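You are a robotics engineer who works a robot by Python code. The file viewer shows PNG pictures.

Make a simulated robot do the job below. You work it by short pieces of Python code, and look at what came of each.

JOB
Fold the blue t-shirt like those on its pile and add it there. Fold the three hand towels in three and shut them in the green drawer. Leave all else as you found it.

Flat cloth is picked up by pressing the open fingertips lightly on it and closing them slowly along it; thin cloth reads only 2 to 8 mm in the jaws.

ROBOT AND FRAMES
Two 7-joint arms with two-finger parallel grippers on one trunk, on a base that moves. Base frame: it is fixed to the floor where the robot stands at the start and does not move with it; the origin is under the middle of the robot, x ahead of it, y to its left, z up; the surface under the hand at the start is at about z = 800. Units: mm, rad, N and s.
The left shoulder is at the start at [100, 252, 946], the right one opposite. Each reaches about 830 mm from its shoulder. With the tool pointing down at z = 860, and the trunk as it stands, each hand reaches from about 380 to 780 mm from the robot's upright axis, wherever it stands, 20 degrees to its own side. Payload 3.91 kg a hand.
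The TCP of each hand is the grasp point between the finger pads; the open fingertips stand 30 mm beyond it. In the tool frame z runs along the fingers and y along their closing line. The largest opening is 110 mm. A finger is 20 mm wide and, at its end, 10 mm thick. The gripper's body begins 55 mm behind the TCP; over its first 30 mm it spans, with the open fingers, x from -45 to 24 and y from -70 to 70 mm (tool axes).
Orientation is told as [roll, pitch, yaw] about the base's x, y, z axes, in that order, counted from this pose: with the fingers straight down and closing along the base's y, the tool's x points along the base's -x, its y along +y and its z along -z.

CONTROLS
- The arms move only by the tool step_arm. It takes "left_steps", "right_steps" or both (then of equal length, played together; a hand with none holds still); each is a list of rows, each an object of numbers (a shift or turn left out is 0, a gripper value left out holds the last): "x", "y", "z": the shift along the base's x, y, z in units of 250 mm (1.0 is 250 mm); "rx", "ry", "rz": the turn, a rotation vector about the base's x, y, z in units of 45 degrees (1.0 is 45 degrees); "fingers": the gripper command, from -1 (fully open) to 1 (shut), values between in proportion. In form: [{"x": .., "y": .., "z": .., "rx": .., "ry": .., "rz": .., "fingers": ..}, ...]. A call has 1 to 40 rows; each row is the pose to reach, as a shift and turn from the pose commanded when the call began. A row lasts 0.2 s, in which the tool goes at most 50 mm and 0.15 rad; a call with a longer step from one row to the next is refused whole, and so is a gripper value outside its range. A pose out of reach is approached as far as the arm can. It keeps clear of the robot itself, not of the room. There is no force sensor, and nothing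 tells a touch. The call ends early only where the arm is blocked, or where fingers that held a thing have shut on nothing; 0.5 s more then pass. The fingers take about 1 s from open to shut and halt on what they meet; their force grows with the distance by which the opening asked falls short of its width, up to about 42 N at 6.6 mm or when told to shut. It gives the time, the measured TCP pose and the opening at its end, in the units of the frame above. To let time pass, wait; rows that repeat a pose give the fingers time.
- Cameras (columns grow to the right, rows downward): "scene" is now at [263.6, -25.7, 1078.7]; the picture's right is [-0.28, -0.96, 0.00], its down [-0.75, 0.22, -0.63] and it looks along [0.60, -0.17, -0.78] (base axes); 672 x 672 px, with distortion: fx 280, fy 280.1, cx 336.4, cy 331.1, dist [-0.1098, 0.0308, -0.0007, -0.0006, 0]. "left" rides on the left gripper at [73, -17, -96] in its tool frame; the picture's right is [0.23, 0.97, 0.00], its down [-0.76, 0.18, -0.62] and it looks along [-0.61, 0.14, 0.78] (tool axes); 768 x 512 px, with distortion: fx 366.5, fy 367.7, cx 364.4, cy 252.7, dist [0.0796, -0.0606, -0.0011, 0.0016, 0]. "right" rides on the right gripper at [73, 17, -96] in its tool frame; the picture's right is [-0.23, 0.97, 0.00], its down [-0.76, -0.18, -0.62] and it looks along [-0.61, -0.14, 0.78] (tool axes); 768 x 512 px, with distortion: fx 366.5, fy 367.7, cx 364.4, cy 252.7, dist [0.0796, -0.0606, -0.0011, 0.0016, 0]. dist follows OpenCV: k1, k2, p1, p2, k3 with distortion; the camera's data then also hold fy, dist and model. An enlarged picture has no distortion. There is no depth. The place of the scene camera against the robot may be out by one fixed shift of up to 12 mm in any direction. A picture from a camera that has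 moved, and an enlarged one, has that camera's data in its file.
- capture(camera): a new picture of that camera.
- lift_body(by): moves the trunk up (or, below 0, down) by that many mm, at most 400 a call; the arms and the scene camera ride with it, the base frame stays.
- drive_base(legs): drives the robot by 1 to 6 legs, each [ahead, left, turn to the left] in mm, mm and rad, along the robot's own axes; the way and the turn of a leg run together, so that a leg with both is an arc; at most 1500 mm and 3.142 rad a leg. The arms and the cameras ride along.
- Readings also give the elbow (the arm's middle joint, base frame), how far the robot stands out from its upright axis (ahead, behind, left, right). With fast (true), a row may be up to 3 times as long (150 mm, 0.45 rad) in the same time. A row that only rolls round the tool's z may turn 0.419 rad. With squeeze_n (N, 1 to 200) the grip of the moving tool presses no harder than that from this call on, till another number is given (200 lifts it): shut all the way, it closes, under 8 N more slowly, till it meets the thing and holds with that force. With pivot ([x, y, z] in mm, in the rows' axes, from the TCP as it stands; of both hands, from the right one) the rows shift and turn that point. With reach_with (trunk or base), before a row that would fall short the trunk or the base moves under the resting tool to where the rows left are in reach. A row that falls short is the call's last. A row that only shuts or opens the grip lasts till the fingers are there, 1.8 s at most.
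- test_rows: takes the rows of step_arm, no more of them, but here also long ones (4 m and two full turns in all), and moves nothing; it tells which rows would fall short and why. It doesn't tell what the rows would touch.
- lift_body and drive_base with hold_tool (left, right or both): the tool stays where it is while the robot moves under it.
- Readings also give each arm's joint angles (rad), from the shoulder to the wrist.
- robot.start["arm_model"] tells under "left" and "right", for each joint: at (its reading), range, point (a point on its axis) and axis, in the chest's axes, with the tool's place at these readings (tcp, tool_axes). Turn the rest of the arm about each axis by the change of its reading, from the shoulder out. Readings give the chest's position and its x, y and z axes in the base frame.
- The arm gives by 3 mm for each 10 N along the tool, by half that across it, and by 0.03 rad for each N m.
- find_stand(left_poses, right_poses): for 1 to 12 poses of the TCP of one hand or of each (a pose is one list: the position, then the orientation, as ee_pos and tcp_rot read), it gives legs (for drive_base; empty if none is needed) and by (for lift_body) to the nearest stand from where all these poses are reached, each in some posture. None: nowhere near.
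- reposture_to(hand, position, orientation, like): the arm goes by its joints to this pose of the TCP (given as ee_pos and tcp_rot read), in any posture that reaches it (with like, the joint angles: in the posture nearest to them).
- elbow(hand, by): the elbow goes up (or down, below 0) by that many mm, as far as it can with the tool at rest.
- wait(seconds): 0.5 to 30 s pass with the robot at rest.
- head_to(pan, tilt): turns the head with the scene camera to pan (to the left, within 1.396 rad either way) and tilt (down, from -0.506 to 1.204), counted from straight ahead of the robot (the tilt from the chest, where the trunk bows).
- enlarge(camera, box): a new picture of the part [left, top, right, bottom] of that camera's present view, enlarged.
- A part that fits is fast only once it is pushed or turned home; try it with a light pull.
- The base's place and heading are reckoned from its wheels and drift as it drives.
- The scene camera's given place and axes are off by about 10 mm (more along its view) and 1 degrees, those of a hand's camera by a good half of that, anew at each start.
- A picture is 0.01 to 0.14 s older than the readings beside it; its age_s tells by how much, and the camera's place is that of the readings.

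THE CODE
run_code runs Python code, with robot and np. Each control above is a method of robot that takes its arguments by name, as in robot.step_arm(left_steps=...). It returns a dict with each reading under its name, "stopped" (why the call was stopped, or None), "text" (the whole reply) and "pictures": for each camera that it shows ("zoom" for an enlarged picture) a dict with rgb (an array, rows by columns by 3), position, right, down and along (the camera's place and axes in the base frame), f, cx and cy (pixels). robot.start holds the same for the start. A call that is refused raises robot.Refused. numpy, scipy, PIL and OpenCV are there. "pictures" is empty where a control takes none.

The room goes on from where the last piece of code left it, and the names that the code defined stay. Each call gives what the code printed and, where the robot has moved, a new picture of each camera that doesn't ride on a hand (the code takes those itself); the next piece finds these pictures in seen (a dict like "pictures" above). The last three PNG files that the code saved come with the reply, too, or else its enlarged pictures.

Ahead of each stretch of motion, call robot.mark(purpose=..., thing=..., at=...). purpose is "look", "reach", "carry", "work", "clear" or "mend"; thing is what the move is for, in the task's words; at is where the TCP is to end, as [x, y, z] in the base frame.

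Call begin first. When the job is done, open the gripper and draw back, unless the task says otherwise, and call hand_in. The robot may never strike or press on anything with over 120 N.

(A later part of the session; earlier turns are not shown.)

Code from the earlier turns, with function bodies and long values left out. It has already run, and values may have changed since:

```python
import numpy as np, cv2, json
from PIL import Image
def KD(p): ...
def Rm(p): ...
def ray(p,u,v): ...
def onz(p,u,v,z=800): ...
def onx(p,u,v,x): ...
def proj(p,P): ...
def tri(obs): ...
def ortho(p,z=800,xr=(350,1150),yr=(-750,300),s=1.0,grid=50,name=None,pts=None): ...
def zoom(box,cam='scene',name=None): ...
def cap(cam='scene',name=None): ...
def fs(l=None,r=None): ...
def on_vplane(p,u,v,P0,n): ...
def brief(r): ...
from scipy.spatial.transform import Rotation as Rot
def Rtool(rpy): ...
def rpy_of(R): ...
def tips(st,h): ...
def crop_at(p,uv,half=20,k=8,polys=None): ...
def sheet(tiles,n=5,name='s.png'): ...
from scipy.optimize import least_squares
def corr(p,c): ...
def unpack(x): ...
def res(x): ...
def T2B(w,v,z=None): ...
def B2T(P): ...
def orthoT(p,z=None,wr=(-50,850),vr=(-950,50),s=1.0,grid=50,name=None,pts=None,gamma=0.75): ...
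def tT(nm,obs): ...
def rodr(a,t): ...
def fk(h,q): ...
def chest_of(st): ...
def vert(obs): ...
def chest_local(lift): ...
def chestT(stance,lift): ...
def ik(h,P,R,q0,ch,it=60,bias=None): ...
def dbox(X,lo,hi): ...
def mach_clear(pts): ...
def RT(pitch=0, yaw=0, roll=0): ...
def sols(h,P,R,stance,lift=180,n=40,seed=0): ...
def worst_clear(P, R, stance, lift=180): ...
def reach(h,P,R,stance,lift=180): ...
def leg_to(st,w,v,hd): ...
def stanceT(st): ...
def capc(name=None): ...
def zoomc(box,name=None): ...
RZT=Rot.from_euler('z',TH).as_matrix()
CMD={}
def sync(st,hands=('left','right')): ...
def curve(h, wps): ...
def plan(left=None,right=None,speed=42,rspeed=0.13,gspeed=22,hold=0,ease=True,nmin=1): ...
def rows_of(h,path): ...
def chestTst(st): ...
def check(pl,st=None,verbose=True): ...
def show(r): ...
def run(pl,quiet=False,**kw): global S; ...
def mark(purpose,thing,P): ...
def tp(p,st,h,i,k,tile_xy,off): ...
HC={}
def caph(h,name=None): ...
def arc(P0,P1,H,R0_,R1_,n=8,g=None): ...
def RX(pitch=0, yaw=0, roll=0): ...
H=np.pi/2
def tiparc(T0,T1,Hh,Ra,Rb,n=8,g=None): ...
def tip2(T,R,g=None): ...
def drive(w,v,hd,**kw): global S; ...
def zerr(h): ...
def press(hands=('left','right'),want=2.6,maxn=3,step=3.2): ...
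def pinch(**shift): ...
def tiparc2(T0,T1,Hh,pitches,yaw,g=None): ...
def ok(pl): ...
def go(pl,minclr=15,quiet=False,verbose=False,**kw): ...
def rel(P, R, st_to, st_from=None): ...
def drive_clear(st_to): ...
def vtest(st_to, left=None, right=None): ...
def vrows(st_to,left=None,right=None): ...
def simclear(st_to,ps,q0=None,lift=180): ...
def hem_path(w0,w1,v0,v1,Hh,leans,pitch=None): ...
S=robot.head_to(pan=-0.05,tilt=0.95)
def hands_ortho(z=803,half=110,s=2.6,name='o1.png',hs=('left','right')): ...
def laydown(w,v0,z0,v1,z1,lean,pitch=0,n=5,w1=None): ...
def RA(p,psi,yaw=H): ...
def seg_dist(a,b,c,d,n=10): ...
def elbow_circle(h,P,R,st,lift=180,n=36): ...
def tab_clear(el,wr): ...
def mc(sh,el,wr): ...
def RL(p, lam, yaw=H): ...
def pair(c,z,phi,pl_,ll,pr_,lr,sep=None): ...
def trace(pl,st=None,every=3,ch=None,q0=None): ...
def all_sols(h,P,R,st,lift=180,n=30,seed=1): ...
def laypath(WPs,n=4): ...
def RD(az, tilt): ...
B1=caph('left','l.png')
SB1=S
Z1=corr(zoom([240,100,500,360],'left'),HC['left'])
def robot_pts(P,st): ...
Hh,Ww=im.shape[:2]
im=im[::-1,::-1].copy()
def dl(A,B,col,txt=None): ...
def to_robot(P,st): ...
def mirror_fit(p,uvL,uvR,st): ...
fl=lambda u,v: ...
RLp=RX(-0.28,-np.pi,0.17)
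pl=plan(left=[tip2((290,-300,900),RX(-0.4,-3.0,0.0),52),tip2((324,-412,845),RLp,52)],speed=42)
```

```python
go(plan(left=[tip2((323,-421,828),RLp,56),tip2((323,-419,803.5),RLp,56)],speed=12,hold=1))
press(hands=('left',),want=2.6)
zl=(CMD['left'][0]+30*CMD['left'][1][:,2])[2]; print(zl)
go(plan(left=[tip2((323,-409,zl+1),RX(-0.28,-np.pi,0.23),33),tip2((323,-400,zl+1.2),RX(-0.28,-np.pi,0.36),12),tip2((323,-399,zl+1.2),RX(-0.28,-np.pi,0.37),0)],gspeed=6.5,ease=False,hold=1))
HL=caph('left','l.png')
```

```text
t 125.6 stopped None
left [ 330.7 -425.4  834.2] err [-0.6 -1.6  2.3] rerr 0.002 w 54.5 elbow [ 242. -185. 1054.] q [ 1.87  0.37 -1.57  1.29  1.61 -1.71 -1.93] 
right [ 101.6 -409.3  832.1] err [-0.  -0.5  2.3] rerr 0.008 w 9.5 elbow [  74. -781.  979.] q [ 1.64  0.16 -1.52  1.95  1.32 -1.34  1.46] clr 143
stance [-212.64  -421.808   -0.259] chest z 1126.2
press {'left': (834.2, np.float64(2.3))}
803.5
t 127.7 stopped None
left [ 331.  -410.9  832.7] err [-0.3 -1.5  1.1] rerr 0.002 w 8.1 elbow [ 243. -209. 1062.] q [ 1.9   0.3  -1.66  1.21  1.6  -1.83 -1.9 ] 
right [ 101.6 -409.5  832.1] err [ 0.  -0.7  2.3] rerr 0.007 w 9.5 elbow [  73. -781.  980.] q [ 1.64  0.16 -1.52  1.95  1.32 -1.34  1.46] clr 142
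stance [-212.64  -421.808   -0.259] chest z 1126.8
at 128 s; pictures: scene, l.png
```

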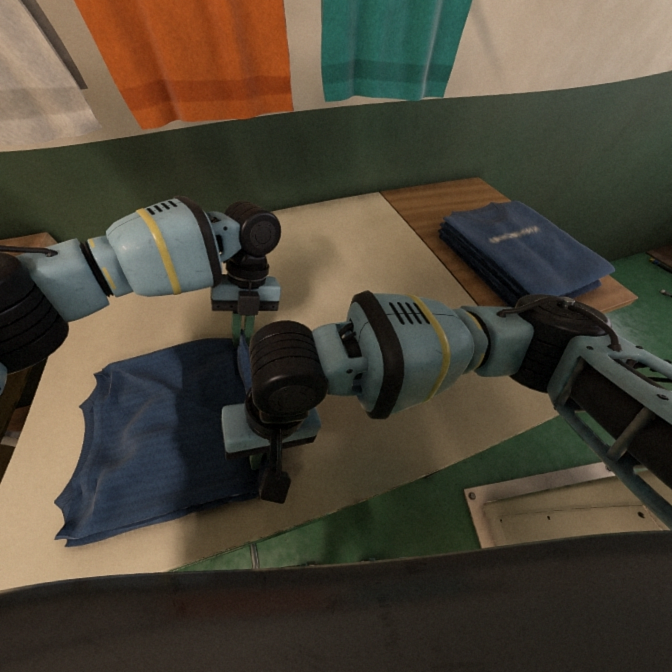

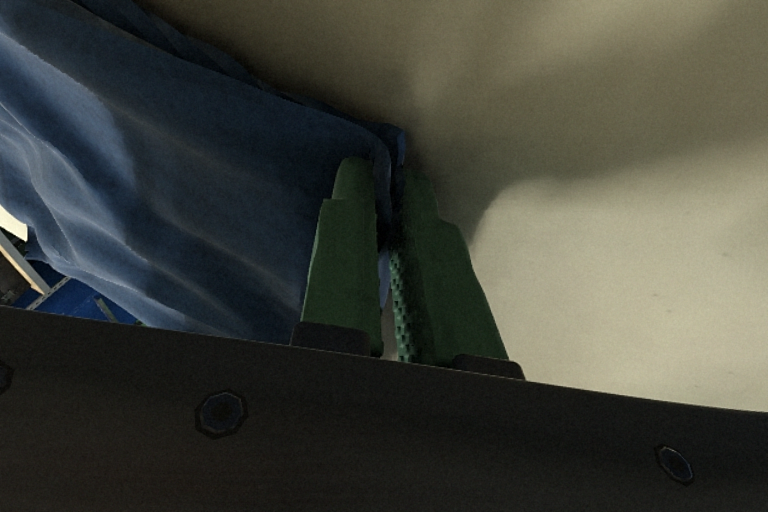

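```python
SEP=225
def pair(c,z,phi,pl_,ll,pr_,lr,sep=None):
    sep=SEP if sep is None else sep
    Rz=Rot.from_euler('z',phi-H).as_matrix(); e=Rz@np.array([0,1.,0]); c=np.array([c[0],c[1],z],float)
    return tip2(c+e*sep/2,Rz@RL(pl_,ll,-H)),tip2(c-e*sep/2,Rz@RL(pr_,lr))
K=[pair((213,-392),900,0.03,-0.15,0.26,-0.15,0.12),pair((232,-410),1010,0.25,0.2,0.2,0.2,0.02),pair((285,-490),1110,0.8,0.65,0.2,0.65,0.0),
   pair((370,-640),1172,1.5,1.15,0.38,1.15,0.12)]
pl=plan(left=[k[0] for k in K],right=[k[1] for k in K],speed=34,rspeed=0.12)
trace(pl,every=4)
mark('carry','blue t-shirt',(240,-1226,896))
go(pl,verbose=True)
c=capc()
```

```text
left
  0 [ 331. -407.  845.] [ 1.92  0.33 -1.64  1.25  1.62 -1.83 -1.89] el [ 243. -198. 1068.] wr [ 384. -468. 1017.] 0 654
  4 [ 336. -386.  965.] [ 2.05  0.58 -1.45  1.51  1.76 -1.79 -1.82] el [ 238. -118. 1116.] wr [ 381. -390. 1149.] 0 654
  8 [ 348. -376. 1066.] [ 2.13  0.76 -1.27  1.65  1.83 -1.61 -1.6 ] el [ 217.  -59. 1142.] wr [ 360. -312. 1245.] 0 654
  12 [ 355. -389. 1125.] [ 2.17  0.85 -1.2   1.82  1.7  -1.37 -1.21] el [ 201.  -30. 1152.] wr [ 312. -288. 1280.] 0 654
  16 [ 355. -428. 1161.] [ 2.22  0.82 -1.23  2.    1.3  -1.24 -0.7 ] el [ 205.  -40. 1165.] wr [ 251. -322. 1281.] 0 654
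  20 [ 354. -505. 1182.] [ 2.26  0.55 -1.33  2.01  0.78 -1.39 -0.18] el [ 233. -124. 1180.] wr [ 202. -420. 1259.] 0 584
  21 [ 353. -515. 1183.] [ 2.26  0.52 -1.34  2.    0.73 -1.42 -0.14] el [ 235. -136. 1181.] wr [ 198. -433. 1255.] 0 571
right
  0 [ 102. -406.  843.] [ 1.67  0.13 -1.52  1.94  1.34 -1.38  1.49] el [  80. -773.  989.] wr [ 125. -469. 1021.] 0 146
  4 [ 107. -404.  966.] [ 1.98 -0.07 -1.39  1.84  1.62 -1.73  1.56] el [ 117. -713. 1092.] wr [ 124. -411. 1155.] 0 151
  8 [ 134. -453. 1067.] [ 2.32 -0.09 -1.37  1.78  1.75 -1.97  1.25] el [ 107. -706. 1205.] wr [ 112. -401. 1248.] 0 151
  12 [ 182. -540. 1126.] [ 2.54  0.12 -1.48  1.88  1.62 -1.96  0.71] el [  69. -768. 1272.] wr [ 110. -462. 1283.] 0 146
  16 [ 247. -634. 1162.] [ 2.57  0.42 -1.56  2.02  1.23 -1.78  0.2 ] el [  25. -858. 1270.] wr [ 119. -565. 1284.] 0 105
  20 [ 326. -735. 1183.] [ 2.5   0.73 -1.63  1.98  0.88 -1.3  -0.27] el [ -30. -938. 1228.] wr [ 159. -696. 1265.] 0 48
  21 [ 335. -747. 1184.] [ 2.49  0.76 -1.64  1.96  0.85 -1.23 -0.32] el [ -35. -944. 1222.] wr [ 165. -712. 1261.] 0 42
left 22 rows; ik err 0.0 machine clear 571 elbow end [ 235. -136. 1181.] min z 1068 q [ 2.26  0.52 -1.34  2.    0.73 -1.42 -0.14]
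right 22 rows; ik err 0.0 machine clear 42 elbow end [ -35. -944. 1222.] min z 989 q [ 2.49  0.76 -1.64  1.96  0.85 -1.23 -0.32]
every row is in reach
t 132.7 stopped None
left [ 353.2 -515.8 1183.5] err [-0.2 -0.9  0.1] rerr 0.006 w 7.6 elbow [ 234. -135. 1186.] q [ 2.28  0.52 -1.37  2.    0.73 -1.41 -0.12] 
right [ 334.8 -747.5 1183.9] err [-0.4 -0.7 -0.3] rerr 0.004 w 8.0 elbow [ -44. -940. 1243.] q [ 2.59  0.75 -1.76  1.96  0.88 -1.17 -0.27] clr 40
stance [-212.64  -421.808   -0.259] chest z 1126.1
at 133 s; pictures: scene
```

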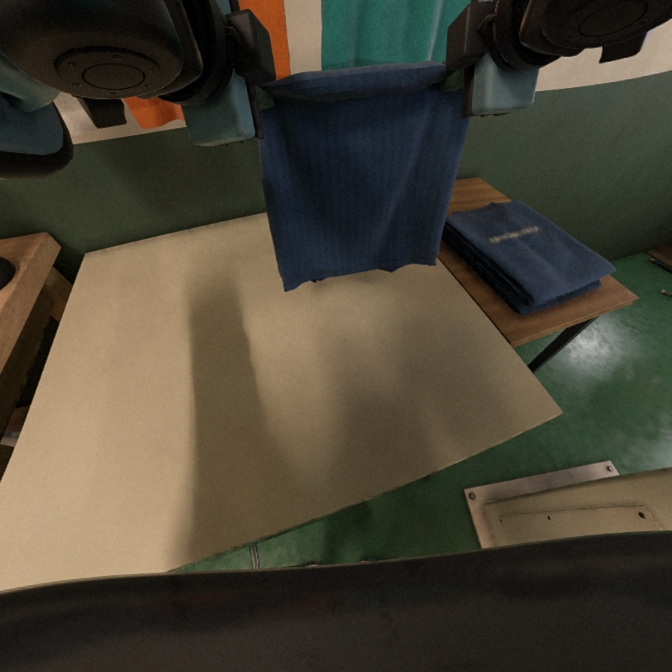

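```python
sh,wr,cr=elbow_circle('right',CMD['right'][0],CMD['right'][1],stanceT(S),lift=177,n=14)
for t,el,j2,j6 in cr: print(round(t,2),el.round(),round(j2,2),round(j6,2),round(mc(sh,el,wr)),round(tab_clear(el,wr)))
assert min(mc(sh,el,wr) for t,el,_,_ in cr)>25
S=robot.elbow(hand='right',by=-300); show(S); print(S['text'][-300:])
```

```text
-1.75 [  86. -661.  967.] -0.3 1.7 151 100
-1.57 [  84. -706.  963.] -0.16 1.73 151 96
-1.39 [  80. -751.  967.] -0.03 1.73 151 100
-1.21 [  72. -794.  978.] 0.1 1.72 140 111
-1.03 [  62. -833.  997.] 0.23 1.69 124 130
-0.85 [  49. -869. 1022.] 0.34 1.64 108 155
-0.67 [  35. -899. 1052.] 0.45 1.58 92 185
-0.48 [  20. -922. 1088.] 0.54 1.5 76 222
-0.3 [   4. -938. 1127.] 0.61 1.41 63 262
-0.12 [ -12. -946. 1168.] 0.66 1.32 53 304
0.06 [ -29. -947. 1210.] 0.67 1.21 46 346
0.24 [ -44. -939. 1251.] 0.66 1.09 42 386
0.42 [ -58. -923. 1291.] 0.62 0.98 42 394
0.6 [ -70. -900. 1328.] 0.55 0.85 52 394
t 137.4 stopped None
left [ 353.4 -515.4 1183.4] err [-0.  -0.5  0. ] rerr 0.005 w 7.6 elbow [ 234. -135. 1186.] q [ 2.28  0.52 -1.37  2.    0.74 -1.41 -0.12] 
right [ 335.4 -747.7 1183.8] err [ 0.2 -1.  -0.4] rerr 0.005 w 8.0 elbow [  78. -742.  966.] q [ 1.51 -0.03 -0.18  1.96 -0.01 -1.82 -1.47] clr 151
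stance [-212.64  -421.808   -0.259] chest z 1125.8
 1
trunk travel left (down, up): [-382.0, 133.0]
robot x, y, heading: [293.6, -252.8, -0.162]
stands out: [650.0, 300.0, 460.0, 310.0]
chest position: [340.1, -260.2, 1125.8]
chest axes: [[0.8676, -0.1386, -0.4776], [0.1576, 0.9875, -0.0003], [0.4717, -0.075, 0.8786]]
head pan, tilt: [-0.051, 0.948]
at 138 s; pictures: scene
```

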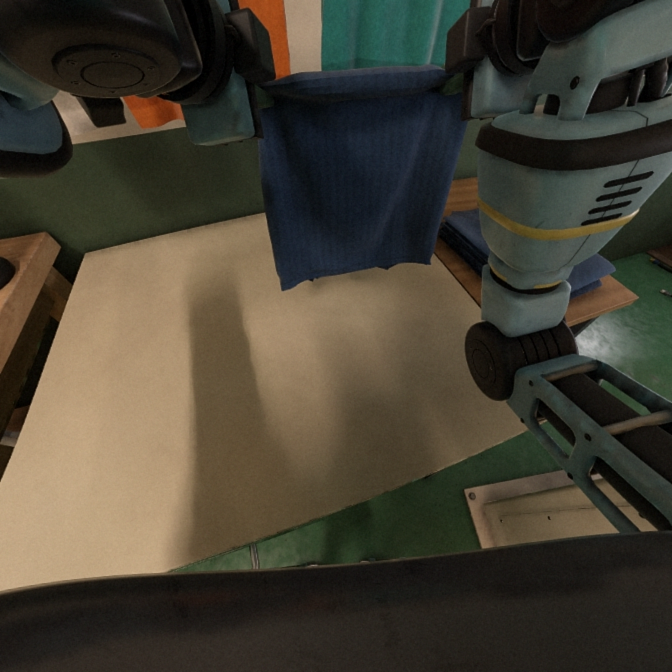

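```python
c=capc(); n_=RZT@np.array([np.cos(-0.07),np.sin(-0.07),0])
for dw in (0,15,30):
    P0=T2B(370+dw,-640,1000); print(dw,[B2T(on_vplane(c,*uv,P0,n_)).round().tolist() for uv in [(281,290),(431,264),(313,281),(385,269)]])
F=(-92,-550,-0.43)
VL,VR=-1000,-1225
WP2=[(420,1185,1.15,0.6,1.15,0.35),(520,1170,1.25,0.62,1.2,0.42),(430,1055,0.85,0.64,0.85,0.35),(330,957,0.38,0.62,0.55,0.25),(240,866,-0.05,0.6,0.3,0.15)]
Ls,Rs=laypath(WP2,n=4)
print(vrows(F,[l[:2] for l in Ls],[r_[:2] for r_ in Rs]))
ch=chestT(F,177)
for h,path in (('left',Ls),('right',Rs)):
    q=S[h+'_joint angles']
    for i,(P,R,_) in enumerate(path):
        q,e,pts=ik(h,P,R,q,ch)
        if i%2==0: print('  ',h[0],i,q.round(2),'el',pts[3].round(),'wr',pts[5].round(),'e',round(e),*( ['clr',round(mach_clear(pts))] if h=='right' else []))
```

```text
0 [[380.0, -499.0, 864.0], [358.0, -813.0, 861.0], [375.0, -562.0, 872.0], [365.0, -709.0, 869.0]]
15 [[395.0, -500.0, 849.0], [372.0, -826.0, 846.0], [390.0, -565.0, 857.0], [380.0, -717.0, 855.0]]
30 [[410.0, -500.0, 835.0], [386.0, -838.0, 832.0], [405.0, -568.0, 843.0], [394.0, -726.0, 840.0]]
left hand would fall short: row 1, 2, 3 (row 1: the arm would meet the robot's body; short by 17.0 mm and 0.0 rad; the last pose is in reach with the trunk moved by 50.0 mm; with reach_with the robot looks for a place from which the rows are in reach)
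   l 0 [ 2.31 -0.25 -1.42  1.12  0.6  -1.29 -0.06] el [ 305. -578. 1198.] wr [ 254. -876. 1259.] e 0
   l 2 [ 2.28 -0.22 -1.45  1.04  0.56 -1.16 -0.11] el [ 315. -570. 1188.] wr [ 302. -874. 1243.] e 0
   l 4 [ 2.25 -0.21 -1.48  0.92  0.53 -1.   -0.17] el [ 320. -569. 1178.] wr [ 350. -872. 1226.] e 0
   l 6 [ 2.18 -0.19 -1.45  1.06  0.59 -1.12 -0.07] el [ 327. -565. 1156.] wr [ 321. -870. 1201.] e 0
   l 8 [ 2.09 -0.18 -1.42  1.17  0.65 -1.18  0.03] el [ 330. -565. 1128.] wr [ 297. -869. 1172.] e 0
   l 10 [ 2.   -0.2  -1.37  1.22  0.75 -1.23  0.11] el [ 326. -570. 1102.] wr [ 277. -870. 1151.] e 0
   l 12 [ 1.9  -0.22 -1.34  1.24  0.83 -1.25  0.19] el [ 319. -573. 1070.] wr [ 264. -872. 1123.] e 0
   l 14 [ 1.79 -0.24 -1.32  1.24  0.9  -1.22  0.24] el [ 309. -574. 1037.] wr [ 255. -874. 1089.] e 0
   l 16 [ 1.67 -0.26 -1.3   1.22  0.97 -1.17  0.26] el [ 294. -574. 1002.] wr [ 249. -876. 1047.] e 0
   r 0 [ 1.66  0.3   0.12  1.42  0.34 -1.46 -1.91] el [   98. -1026.  1020.] wr [  231. -1150.  1269.] e 0 clr 41
   r 2 [ 1.71  0.24  0.07  1.26  0.27 -1.3  -1.88] el [  115. -1012.  1031.] wr [  282. -1142.  1256.] e 0 clr 44
   r 4 [ 1.78  0.18  0.03  1.04  0.19 -1.11 -1.85] el [ 132. -998. 1053.] wr [  333. -1135.  1243.] e 0 clr 47
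   r 6 [ 1.65  0.24  0.04  1.22  0.23 -1.33 -1.9 ] el [  111. -1009.  1015.] wr [  301. -1142.  1218.] e 0 clr 44
   r 8 [ 1.54  0.3   0.04  1.34  0.27 -1.51 -1.95] el [   87. -1019.   984.] wr [  275. -1150.  1191.] e 0 clr 41
   r 10 [ 1.44  0.36  0.07  1.44  0.33 -1.66 -2.  ] el [   60. -1028.   958.] wr [  245. -1160.  1167.] e 0 clr 37
   r 12 [ 1.33  0.42  0.09  1.51  0.37 -1.79 -2.05] el [   30. -1034.   936.] wr [  219. -1171.  1139.] e 0 clr 34
   r 14 [ 1.23  0.46  0.12  1.55  0.41 -1.87 -2.09] el [    2. -1037.   916.] wr [  196. -1181.  1108.] e 0 clr 26
   r 16 [ 1.12  0.5   0.15  1.57  0.44 -1.93 -2.13] el [  -27. -1038.   900.] wr [  176. -1192.  1074.] e 0 clr 19
at 138 s; pictures: scene
```

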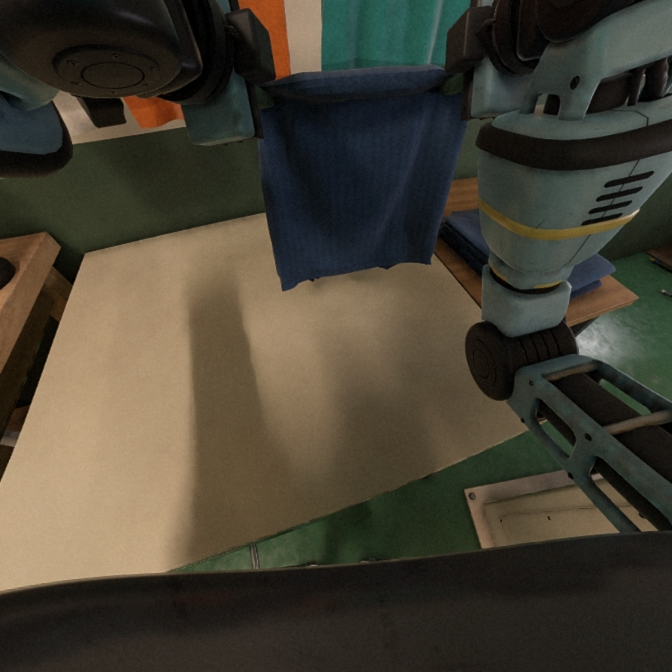

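```python
HL=caph('left','l.png');HR=caph('right','r.png')
for first in [(470,1180,1.2,0.6,1.2,0.38),(450,1175,1.15,0.7,1.2,0.38),(440,1175,1.0,0.75,1.2,0.38)]:
    Ls,Rs=laypath([first]+WP2[1:],n=4); print(first,vrows(F,[l[:2] for l in Ls],[r_[:2] for r_ in Rs]))
```

```text
(470, 1180, 1.2, 0.6, 1.2, 0.38) left hand would fall short: row 1, 2, 3 (row 1: the arm would meet the robot's body; short by 8.0 mm and 0.0 rad; the last pose is in reach with the trunk moved by 50.0 mm; with reach_with the robot looks for a place from which the rows are in reach)
(450, 1175, 1.15, 0.7, 1.2, 0.38) every row is in reach
(440, 1175, 1.0, 0.75, 1.2, 0.38) every row is in reach
at 138 s; pictures: scene, l.png, r.png
```

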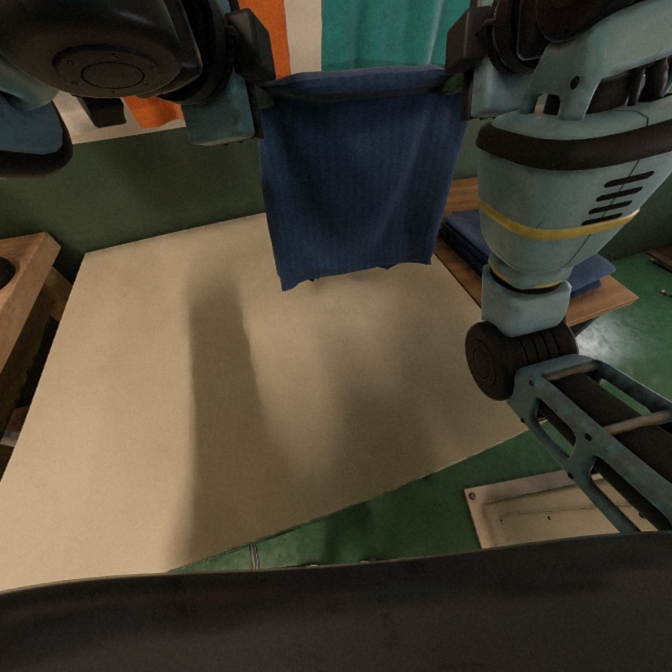

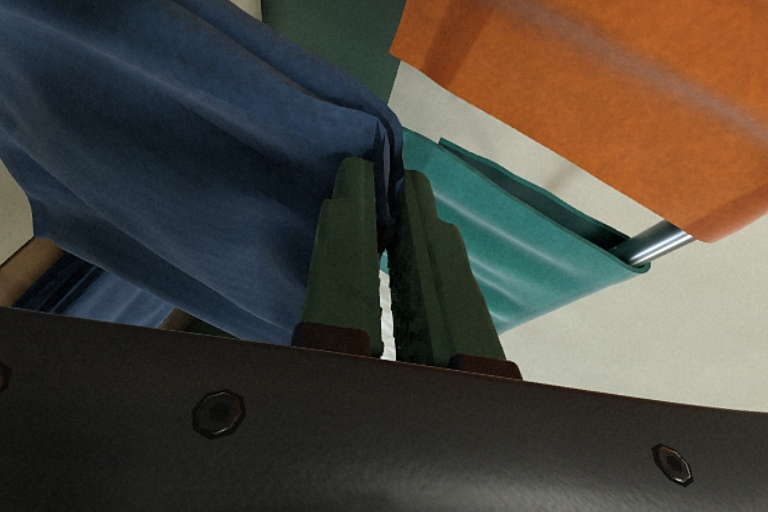

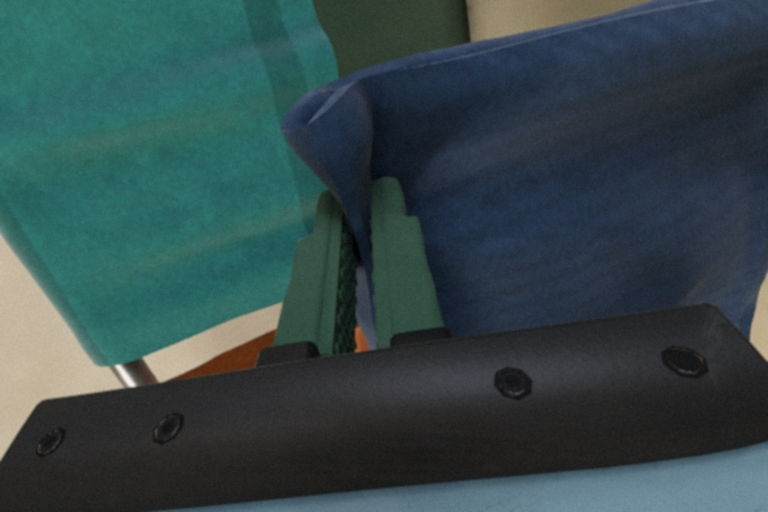

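```python
X,r_=tri([(HL,34,235),(c,431,264)]); print(B2T(X),r_)
TW={'tealL':HL}
first=(445,1180,1.1,0.72,1.2,0.38)
Ls,Rs=laypath([first]+WP2[1:],n=4)
Pl,Rl=rel(*Ls[0][:2],F); Pr,Rr=rel(*Rs[0][:2],F); print(Pl,Pr)
pl=plan(left=[(Pl,Rl)],right=[(Pr,Rr)],speed=30,rspeed=0.1)
trace(pl,every=3); print(ok(pl))
```

```text
[ 320.526 -780.205  899.197] [np.float64(0.04016682025245982), np.float64(0.040166820252313294)]
[ 369.93  -757.792 1190.23 ] [ 403.91  -989.036 1190.095]
left
  0 [ 354. -526. 1184.] [ 2.28  0.48 -1.37  1.97  0.73 -1.4  -0.12] el [ 237. -145. 1187.] wr [ 199. -444. 1256.] 0 564
  3 [ 360. -607. 1186.] [ 2.27  0.27 -1.38  1.74  0.68 -1.35 -0.09] el [ 239. -218. 1188.] wr [ 207. -518. 1256.] 0 514
  6 [ 366. -694. 1188.] [ 2.26  0.03 -1.39  1.43  0.64 -1.24 -0.09] el [ 224. -297. 1186.] wr [ 216. -597. 1256.] 0 467
  9 [ 370. -758. 1190.] [ 2.27 -0.17 -1.38  1.13  0.63 -1.12 -0.13] el [ 197. -356. 1185.] wr [ 223. -656. 1255.] 0 438
right
  0 [ 338. -758. 1184.] [ 1.52 -0.02 -0.16  1.95  0.01 -1.8  -1.49] el [  78. -747.  967.] wr [ 168. -723. 1261.] 0 151
  3 [ 361. -839. 1186.] [ 1.54  0.09 -0.04  1.81  0.13 -1.66 -1.61] el [  70. -787.  974.] wr [ 190. -801. 1259.] 0 142
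  6 [ 386. -926. 1189.] [ 1.59  0.2   0.05  1.58  0.24 -1.48 -1.75] el [  62. -825.  994.] wr [ 213. -886. 1256.] 0 127
  9 [ 404. -989. 1190.] [ 1.66  0.28  0.09  1.36  0.31 -1.34 -1.87] el [  58. -849. 1017.] wr [ 230. -948. 1254.] 0 117
(True, 'every row is in reach')
at 138 s; pictures: scene
```

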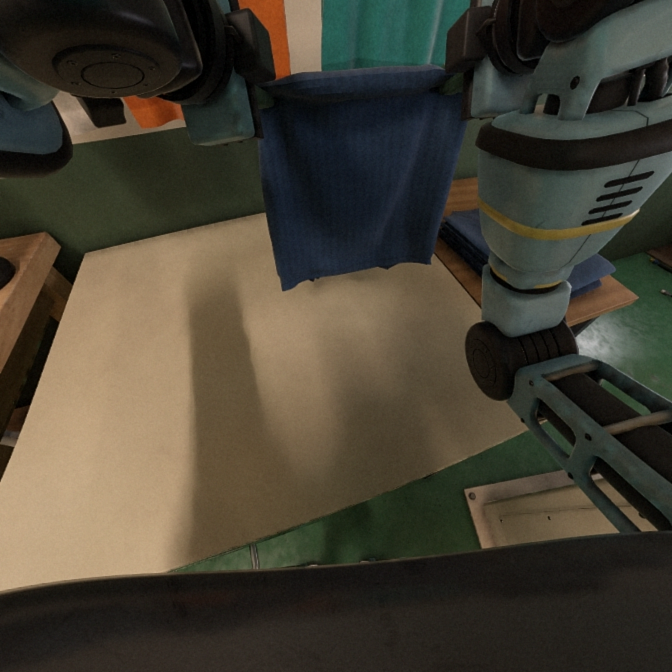

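```python
go(pl)
print(drive_clear(F)); assert drive_clear(F)>25
t0=S['time_s']
drive(*F)
S=robot.head_to(pan=-0.3,tilt=0.75)
c=capc(); orthoT(c,z=840,name='o1.png',s=1.4,wr=(50,700),vr=(-1400,-750));
```

```text
t 140.6 stopped None
left [ 369.2 -759.  1190.3] err [-0.7 -1.3  0.1] rerr 0.006 w 7.6 elbow [ 196. -357. 1187.] q [ 2.26 -0.17 -1.39  1.13  0.63 -1.12 -0.12] 
right [ 403.3 -990.7 1190.5] err [-0.7 -1.7  0.4] rerr 0.006 w 8.0 elbow [  57. -851. 1019.] q [ 1.66  0.28  0.09  1.36  0.32 -1.34 -1.87] clr 116
stance [-212.64  -421.808   -0.259] chest z 1127.5
42.26770377790449
t 142.5 stopped None
left [ 428.  -982.4 1189.5] err [0. 0. 0.] rerr 0.0 w 7.6 elbow [ 325. -557. 1186.] q [ 2.26 -0.17 -1.39  1.13  0.63 -1.12 -0.12] 
right [  422.5 -1215.5  1188.8] err [0. 0. 0.] rerr 0.0 w 8.0 elbow [  102. -1018.  1017.] q [ 1.65  0.28  0.09  1.36  0.32 -1.33 -1.87] clr 42
stance [ -92.512 -547.131   -0.432] chest z 1127.4
at 144 s; pictures: scene, o1.png
```

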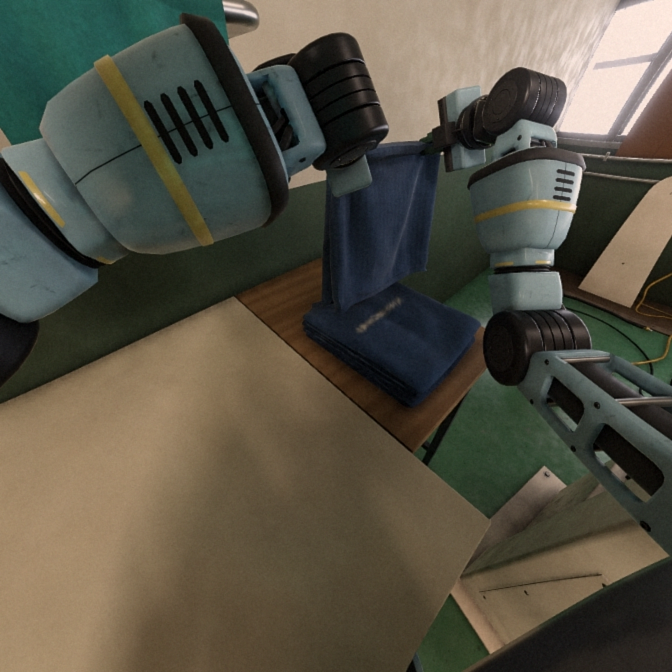

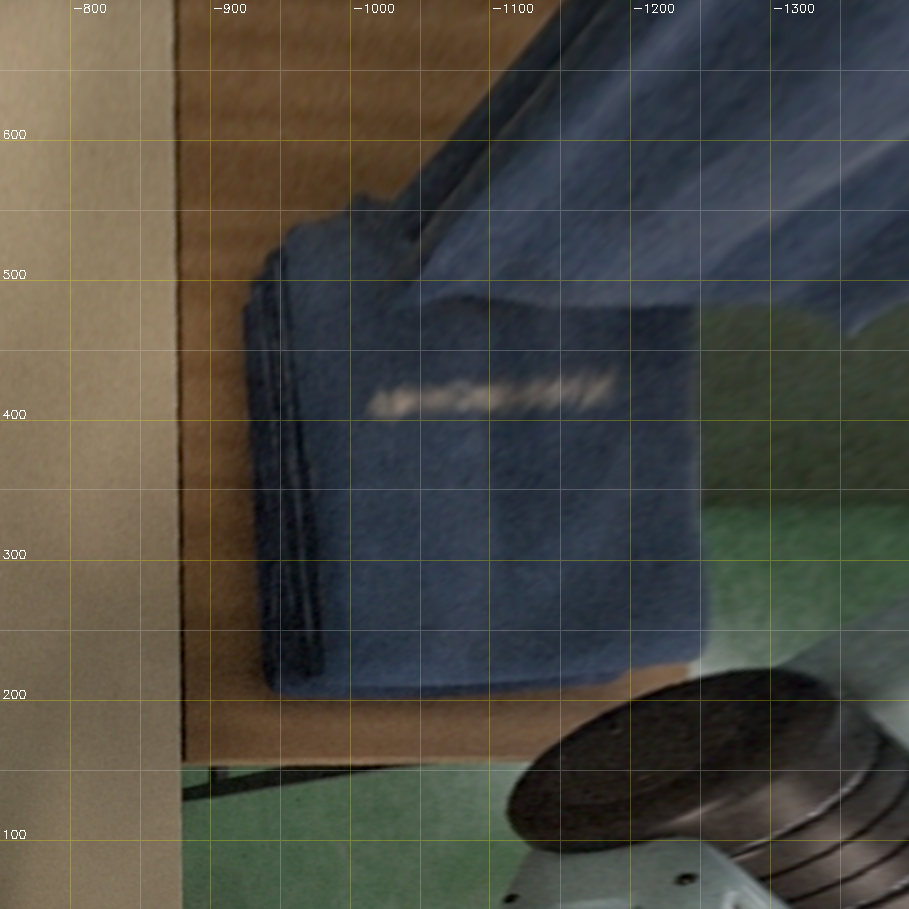

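```python
z1=zoomc([270,130,500,360],'z.png')
HL=caph('left','l.png');HR=caph('right','r.png')
```

```text
at 144 s; pictures: z.png, l.png, r.png
```

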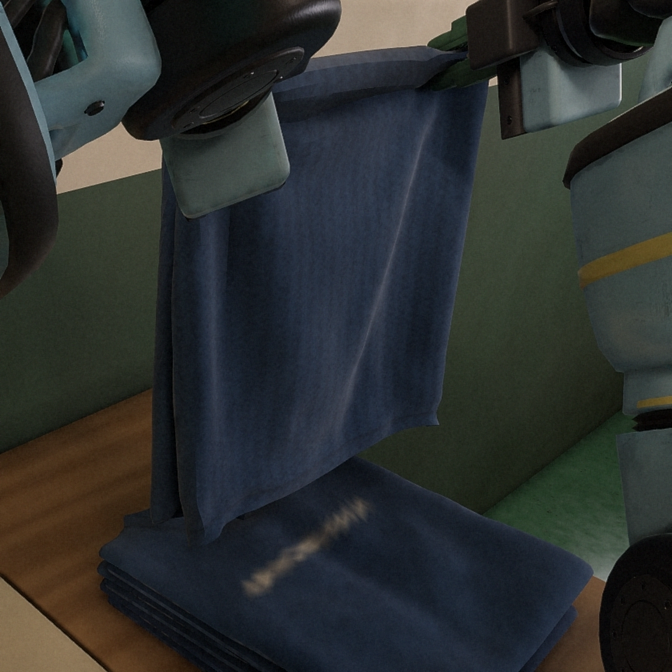

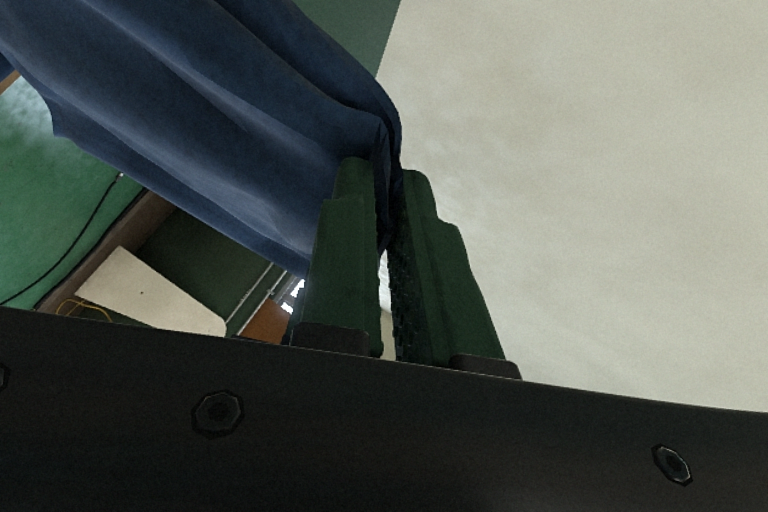

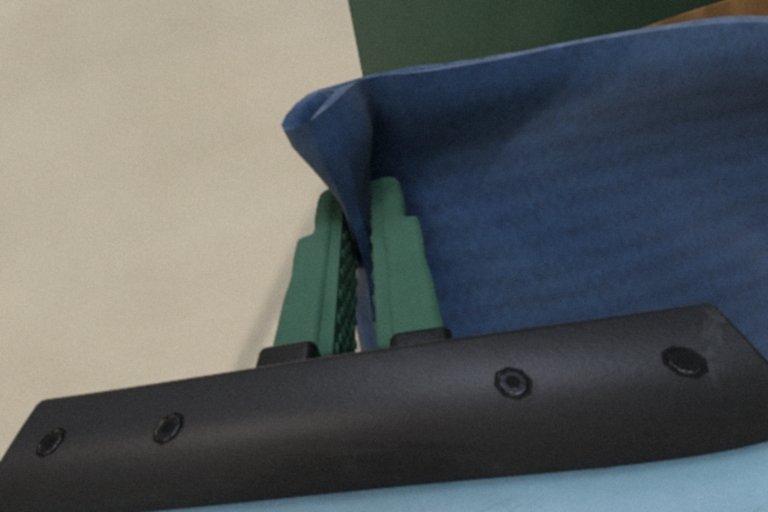

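```python
X,r_=tri([(HL,54,135),(z1,439,425)]); print('hem right corner',B2T(X),r_)
for zz in (880,895,905): print(zz,'hem left',B2T(onz(z1,197,545,zz)).round(),'collar-half left',B2T(onz(z1,152,525,zz)).round())
def laypath2(WPs,n=3):
    Ls=[];Rs=[]; A=np.array(WPs,float)
    for s in np.linspace(0,len(A)-1,(len(A)-1)*n+1):
        tw,vl,tz,pL,aL,pR,aR=[np.interp(s,np.arange(len(A)),A[:,j]) for j in range(7)]
        Ls.append(tip2((tw,vl,tz),RL(pL,aL,-H))); Rs.append(tip2((tw+11,vl-224,tz),RL(pR,aR)))
    return Ls,Rs
WP3=[(548,-976,1168,1.3,0.6,1.25,0.42),(548,-976,1142,1.3,0.6,1.22,0.42),(490,-979,1100,1.05,0.62,1.02,0.38),(420,-982,1040,0.8,0.62,0.82,0.33),(335,-985,958,0.4,0.6,0.55,0.25),(250,-988,868,0.0,0.56,0.3,0.15)]
Ls,Rs=laypath2(WP3)
pl=plan(left=Ls,right=Rs,speed=25); trace(pl,every=3); print(ok(pl))
```

```text
hem right corner [  398.157 -1250.006   908.417] [np.float64(1.4405961374832208), np.float64(1.4405961374830294)]
880 hem left [ 446. -993.  880.] collar-half left [ 491. -984.  880.]
895 hem left [ 432. -981.  895.] collar-half left [ 475. -972.  895.]
905 hem left [ 423. -972.  905.] collar-half left [ 465. -964.  905.]
left
  0 [ 443. -979. 1189.] [ 2.26 -0.16 -1.4   1.1   0.62 -1.09 -0.14] el [ 328. -554. 1185.] wr [ 313. -855. 1252.] 0 435
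  3 [ 514. -962. 1183.] [ 2.24 -0.13 -1.46  0.98  0.55 -0.99 -0.19] el [ 335. -547. 1179.] wr [ 369. -849. 1233.] 0 491
  6 [ 518. -959. 1142.] [ 2.18 -0.12 -1.51  1.02  0.45 -1.   -0.11] el [ 340. -546. 1158.] wr [ 369. -852. 1190.] 0 490
  9 [ 456. -962. 1102.] [ 2.13 -0.12 -1.44  1.17  0.59 -1.15 -0.04] el [ 341. -546. 1143.] wr [ 326. -852. 1185.] 0 448
  12 [ 400. -965. 1055.] [ 2.05 -0.14 -1.41  1.26  0.67 -1.24  0.07] el [ 338. -553. 1119.] wr [ 291. -854. 1164.] 0 413
  15 [ 349. -967. 1005.] [ 1.95 -0.18 -1.36  1.29  0.77 -1.28  0.16] el [ 330. -560. 1087.] wr [ 271. -859. 1140.] 0 393
  18 [ 300. -969.  952.] [ 1.83 -0.21 -1.33  1.29  0.87 -1.27  0.23] el [ 318. -566. 1051.] wr [ 258. -864. 1105.] 0 379
  21 [ 256. -972.  901.] [ 1.71 -0.24 -1.31  1.25  0.95 -1.23  0.26] el [ 301. -569. 1014.] wr [ 251. -870. 1061.] 0 371
  22 [ 250. -972.  893.] [ 1.69 -0.25 -1.31  1.24  0.96 -1.22  0.26] el [ 298. -570. 1008.] wr [ 250. -871. 1054.] 0 370
right
  0 [  440. -1211.  1189.] [ 1.68  0.26  0.07  1.31  0.29 -1.28 -1.86] el [  110. -1013.  1024.] wr [  275. -1140.  1252.] 0 44
  3 [  521. -1191.  1184.] [ 1.8   0.15 -0.    0.98  0.17 -1.03 -1.8 ] el [ 141. -986. 1061.] wr [  356. -1116.  1241.] 0 47
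  6 [  527. -1188.  1145.] [ 1.75  0.14 -0.01  0.98  0.15 -1.02 -1.79] el [ 140. -983. 1044.] wr [  365. -1112.  1210.] 0 47
  9 [  464. -1193.  1104.] [ 1.62  0.22 -0.    1.23  0.22 -1.33 -1.87] el [  113. -1001.  1006.] wr [  317. -1124.  1203.] 0 46
  12 [  408. -1196.  1057.] [ 1.5   0.3   0.02  1.39  0.28 -1.55 -1.93] el [   84. -1014.   973.] wr [  277. -1135.  1181.] 0 41
  15 [  355. -1200.  1007.] [ 1.39  0.37  0.04  1.48  0.34 -1.71 -1.98] el [   53. -1024.   948.] wr [  247. -1148.  1154.] 0 37
  18 [  305. -1204.   954.] [ 1.28  0.43  0.07  1.53  0.39 -1.84 -2.04] el [   21. -1031.   925.] wr [  221. -1163.  1120.] 0 32
  21 [  259. -1207.   904.] [ 1.17  0.48  0.1   1.55  0.42 -1.91 -2.08] el [  -10. -1034.   906.] wr [  200. -1177.  1082.] 0 24
  22 [  252. -1208.   896.] [ 1.15  0.48  0.1   1.55  0.43 -1.92 -2.09] el [  -15. -1034.   904.] wr [  197. -1179.  1076.] 0 23
(True, 'every row is in reach')
at 144 s; pictures: scene
```

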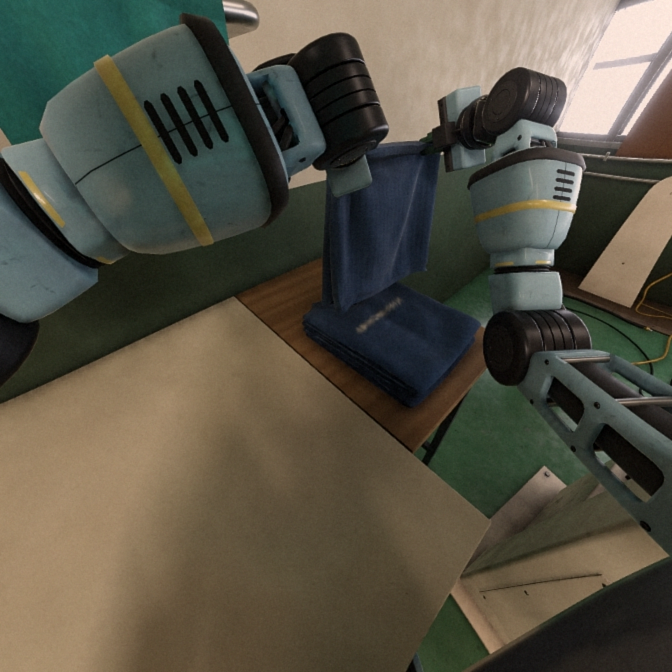

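```python
pl=plan(left=[tip2((520,-986,1176),RL(1.25,0.62,-H)),tip2((558,-980,1162),RL(1.32,0.56,-H)),tip2((556,-980,1138),RL(1.3,0.56,-H))],
        right=[tip2((530,-1211,1175),RL(1.25,0.3)),tip2((572,-1206,1161),RL(1.32,0.25)),tip2((570,-1206,1137),RL(1.3,0.25))],speed=18)
go(pl,verbose=True)
z1=zoomc([250,130,480,360],'z.png')
HL=caph('left','l.png')
```

```text
left 10 rows; ik err 0.0 machine clear 426 elbow end [ 329. -559. 1159.] min z 1159 q [ 2.19 -0.17 -1.54  0.91  0.43 -0.98 -0.12]
right 10 rows; ik err 0.0 machine clear 43 elbow end [ 137. -992. 1059.] min z 1020 q [ 1.8   0.16  0.07  0.81  0.42 -0.88 -2.04]
every row is in reach
t 146.7 stopped None
left [ 530.8 -963.7 1145.5] err [-0.7  0.4  0.7] rerr 0.005 w 7.5 elbow [ 330. -558. 1160.] q [ 2.21 -0.17 -1.55  0.92  0.44 -0.98 -0.11] 
right [  541.3 -1197.5  1145. ] err [-0.7  1.1  0.2] rerr 0.007 w 7.9 elbow [ 137. -994. 1055.] q [ 1.8   0.17  0.05  0.83  0.44 -0.88 -2.01] clr 47
stance [ -92.243 -547.459   -0.434] chest z 1123.9
at 147 s; pictures: scene, z.png, l.png
```

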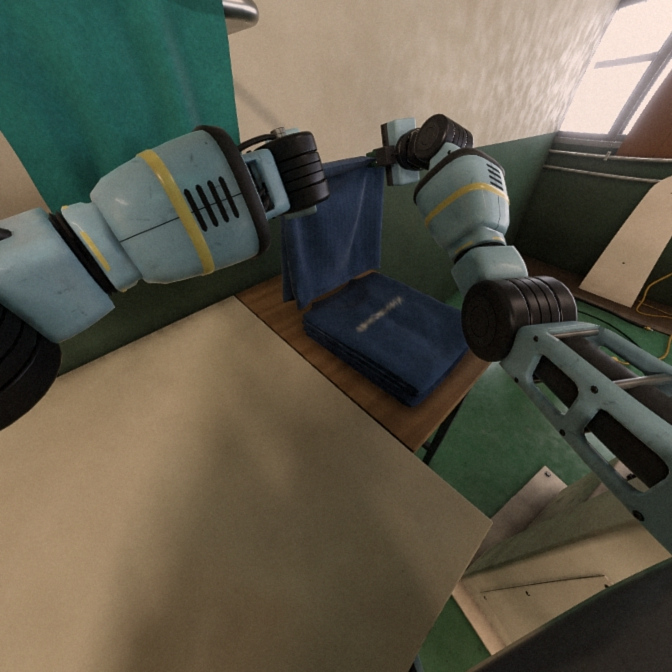

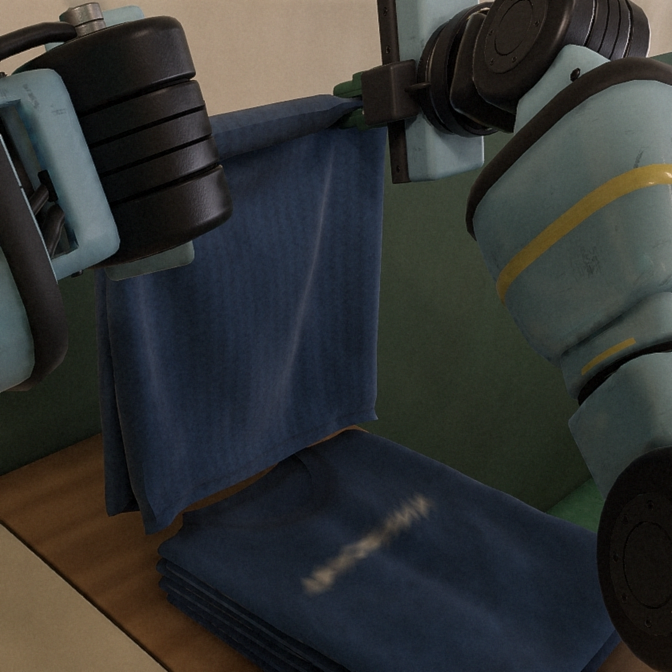

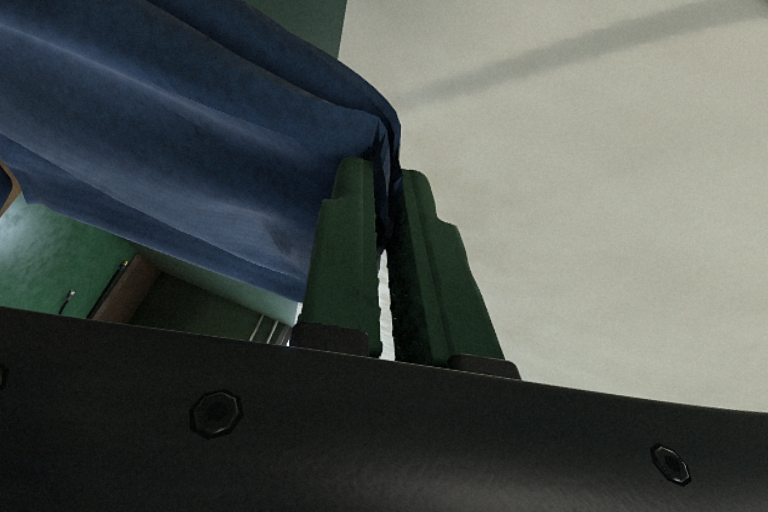

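```python
pl=plan(left=[tip2((548,-980,1112),RL(1.25,0.57,-H)),tip2((490,-981,1082),RL(1.05,0.6,-H)),tip2((425,-983,1026),RL(0.8,0.6,-H))],
        right=[tip2((562,-1206,1111),RL(1.25,0.27)),tip2((503,-1206,1081),RL(1.05,0.3)),tip2((437,-1208,1025),RL(0.85,0.3))],speed=20)
go(pl,verbose=True)
z1=zoomc([270,190,500,420],'z.png')
```

```text
left 10 rows; ik err 0.0 machine clear 416 elbow end [ 336. -555. 1116.] min z 1116 q [ 2.06 -0.15 -1.44  1.23  0.67 -1.23  0.08]
right 10 rows; ik err 0.0 machine clear 41 elbow end [   78. -1018.   966.] min z 966 q [ 1.49  0.32  0.01  1.36  0.34 -1.48 -1.92]
every row is in reach
t 150.6 stopped None
left [ 406.9 -966.  1043.7] err [-0.4  0.1  0.4] rerr 0.003 w 7.5 elbow [ 334. -556. 1112.] q [ 2.03 -0.16 -1.41  1.23  0.64 -1.24  0.06] 
right [  414.7 -1198.2  1045.2] err [-0.8  0.9  1.3] rerr 0.003 w 7.9 elbow [   80. -1013.   967.] q [ 1.48  0.3   0.03  1.37  0.32 -1.48 -1.94] clr 41
stance [ -92.233 -547.359   -0.434] chest z 1128.1
at 151 s; pictures: scene, z.png
```

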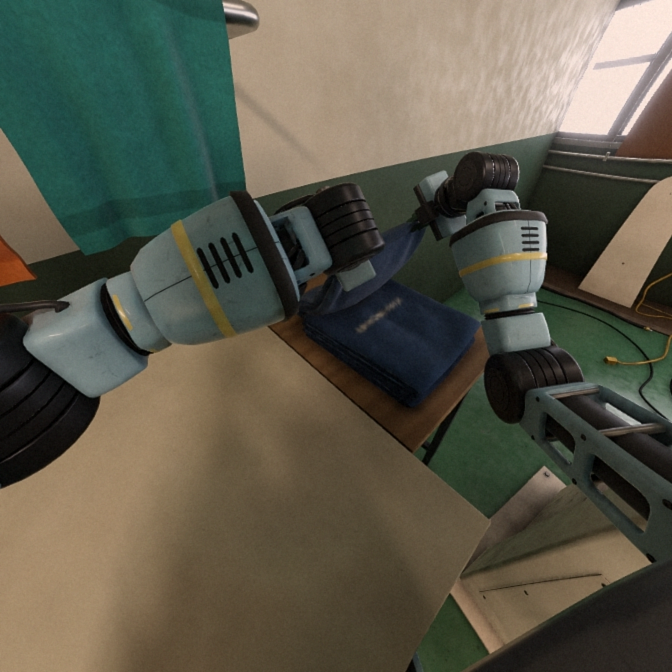

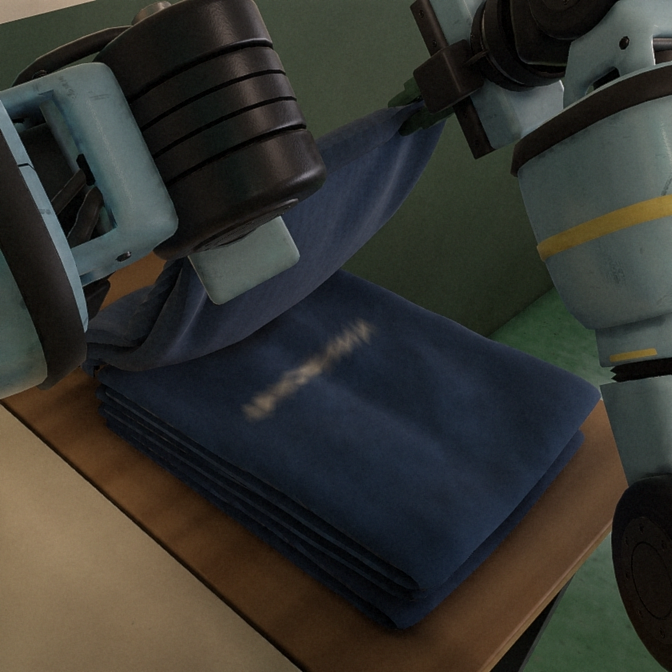

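```python
pl=plan(left=[tip2((365,-986,972),RL(0.52,0.6,-H)),tip2((305,-988,918),RL(0.25,0.58,-H))],
        right=[tip2((377,-1211,971),RL(0.68,0.27)),tip2((317,-1213,917),RL(0.5,0.22))],speed=20)
go(pl,verbose=True)
z1=zoomc([270,210,500,440],'z.png')
pl=plan(left=[tip2((275,-989,890),RL(0.12,0.57,-H)),tip2((250,-990,864),RL(0.03,0.55,-H))],
        right=[tip2((287,-1214,889),RL(0.42,0.2)),tip2((262,-1215,863),RL(0.35,0.18))],speed=16)
check(pl)
```

```text
left 10 rows; ik err 0.0 machine clear 380 elbow end [ 313. -568. 1043.] min z 1043 q [ 1.8  -0.22 -1.32  1.26  0.85 -1.27  0.21]
right 10 rows; ik err 0.0 machine clear 30 elbow end [   10. -1030.   917.] min z 917 q [ 1.23  0.44  0.08  1.55  0.41 -1.78 -2.03]
every row is in reach
t 153.5 stopped None
left [ 298.8 -970.9  942. ] err [-0.   0.6 -0.3] rerr 0.002 w 7.5 elbow [ 314. -568. 1042.] q [ 1.8  -0.22 -1.32  1.27  0.85 -1.27  0.22] 
right [  301.9 -1206.    944. ] err [-1.   0.4  1.3] rerr 0.004 w 7.8 elbow [   10. -1031.   916.] q [ 1.23  0.44  0.08  1.56  0.42 -1.78 -2.03] clr 29
stance [ -92.243 -547.459   -0.434] chest z 1127.2
left 7 rows; ik err 0.0 machine clear 363 elbow end [ 293. -574. 1007.] min z 1007 q [ 1.68 -0.26 -1.31  1.23  0.93 -1.24  0.25]
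right 7 rows; ik err 0.0 machine clear 20 elbow end [  -27. -1033.   896.] min z 896 q [ 1.11  0.49  0.11  1.58  0.45 -1.85 -2.07]
every row is in reach
at 154 s; pictures: scene, z.png
```

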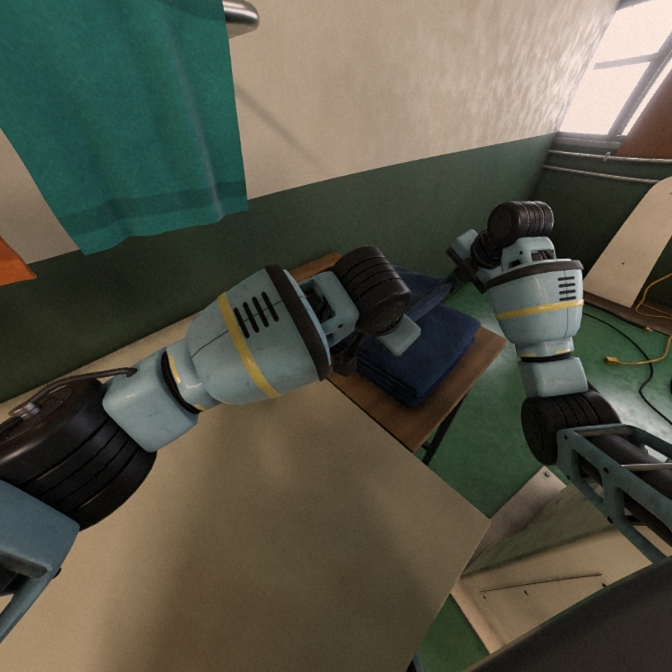

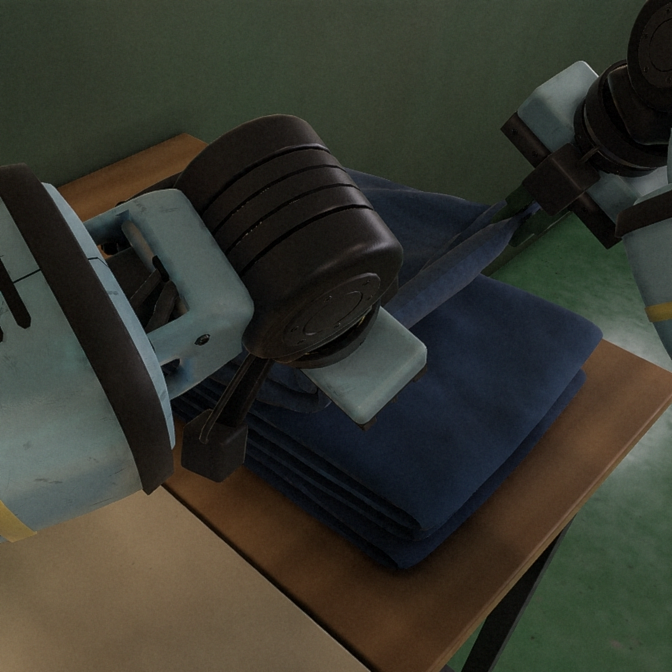

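```python
go(pl)
z1=zoomc([270,230,520,480],'z.png')
HL=caph('left','l.png');HR=caph('right','r.png')
```

```text
t 156.9 stopped None
left [ 252.2 -972.8  897.1] err [2.9 1.5 7.5] rerr 0.022 w 7.2 elbow [ 298. -571. 1011.] q [ 1.7  -0.25 -1.32  1.25  0.92 -1.23  0.27] 
right [  252.3 -1207.8   895.7] err [0.4 1.8 5. ] rerr 0.015 w 8.4 elbow [  -28. -1035.   897.] q [ 1.11  0.5   0.11  1.59  0.47 -1.85 -2.05] clr 20
stance [ -92.233 -547.359   -0.432] chest z 1127.1
at 158 s; pictures: scene, z.png, l.png, r.png
```

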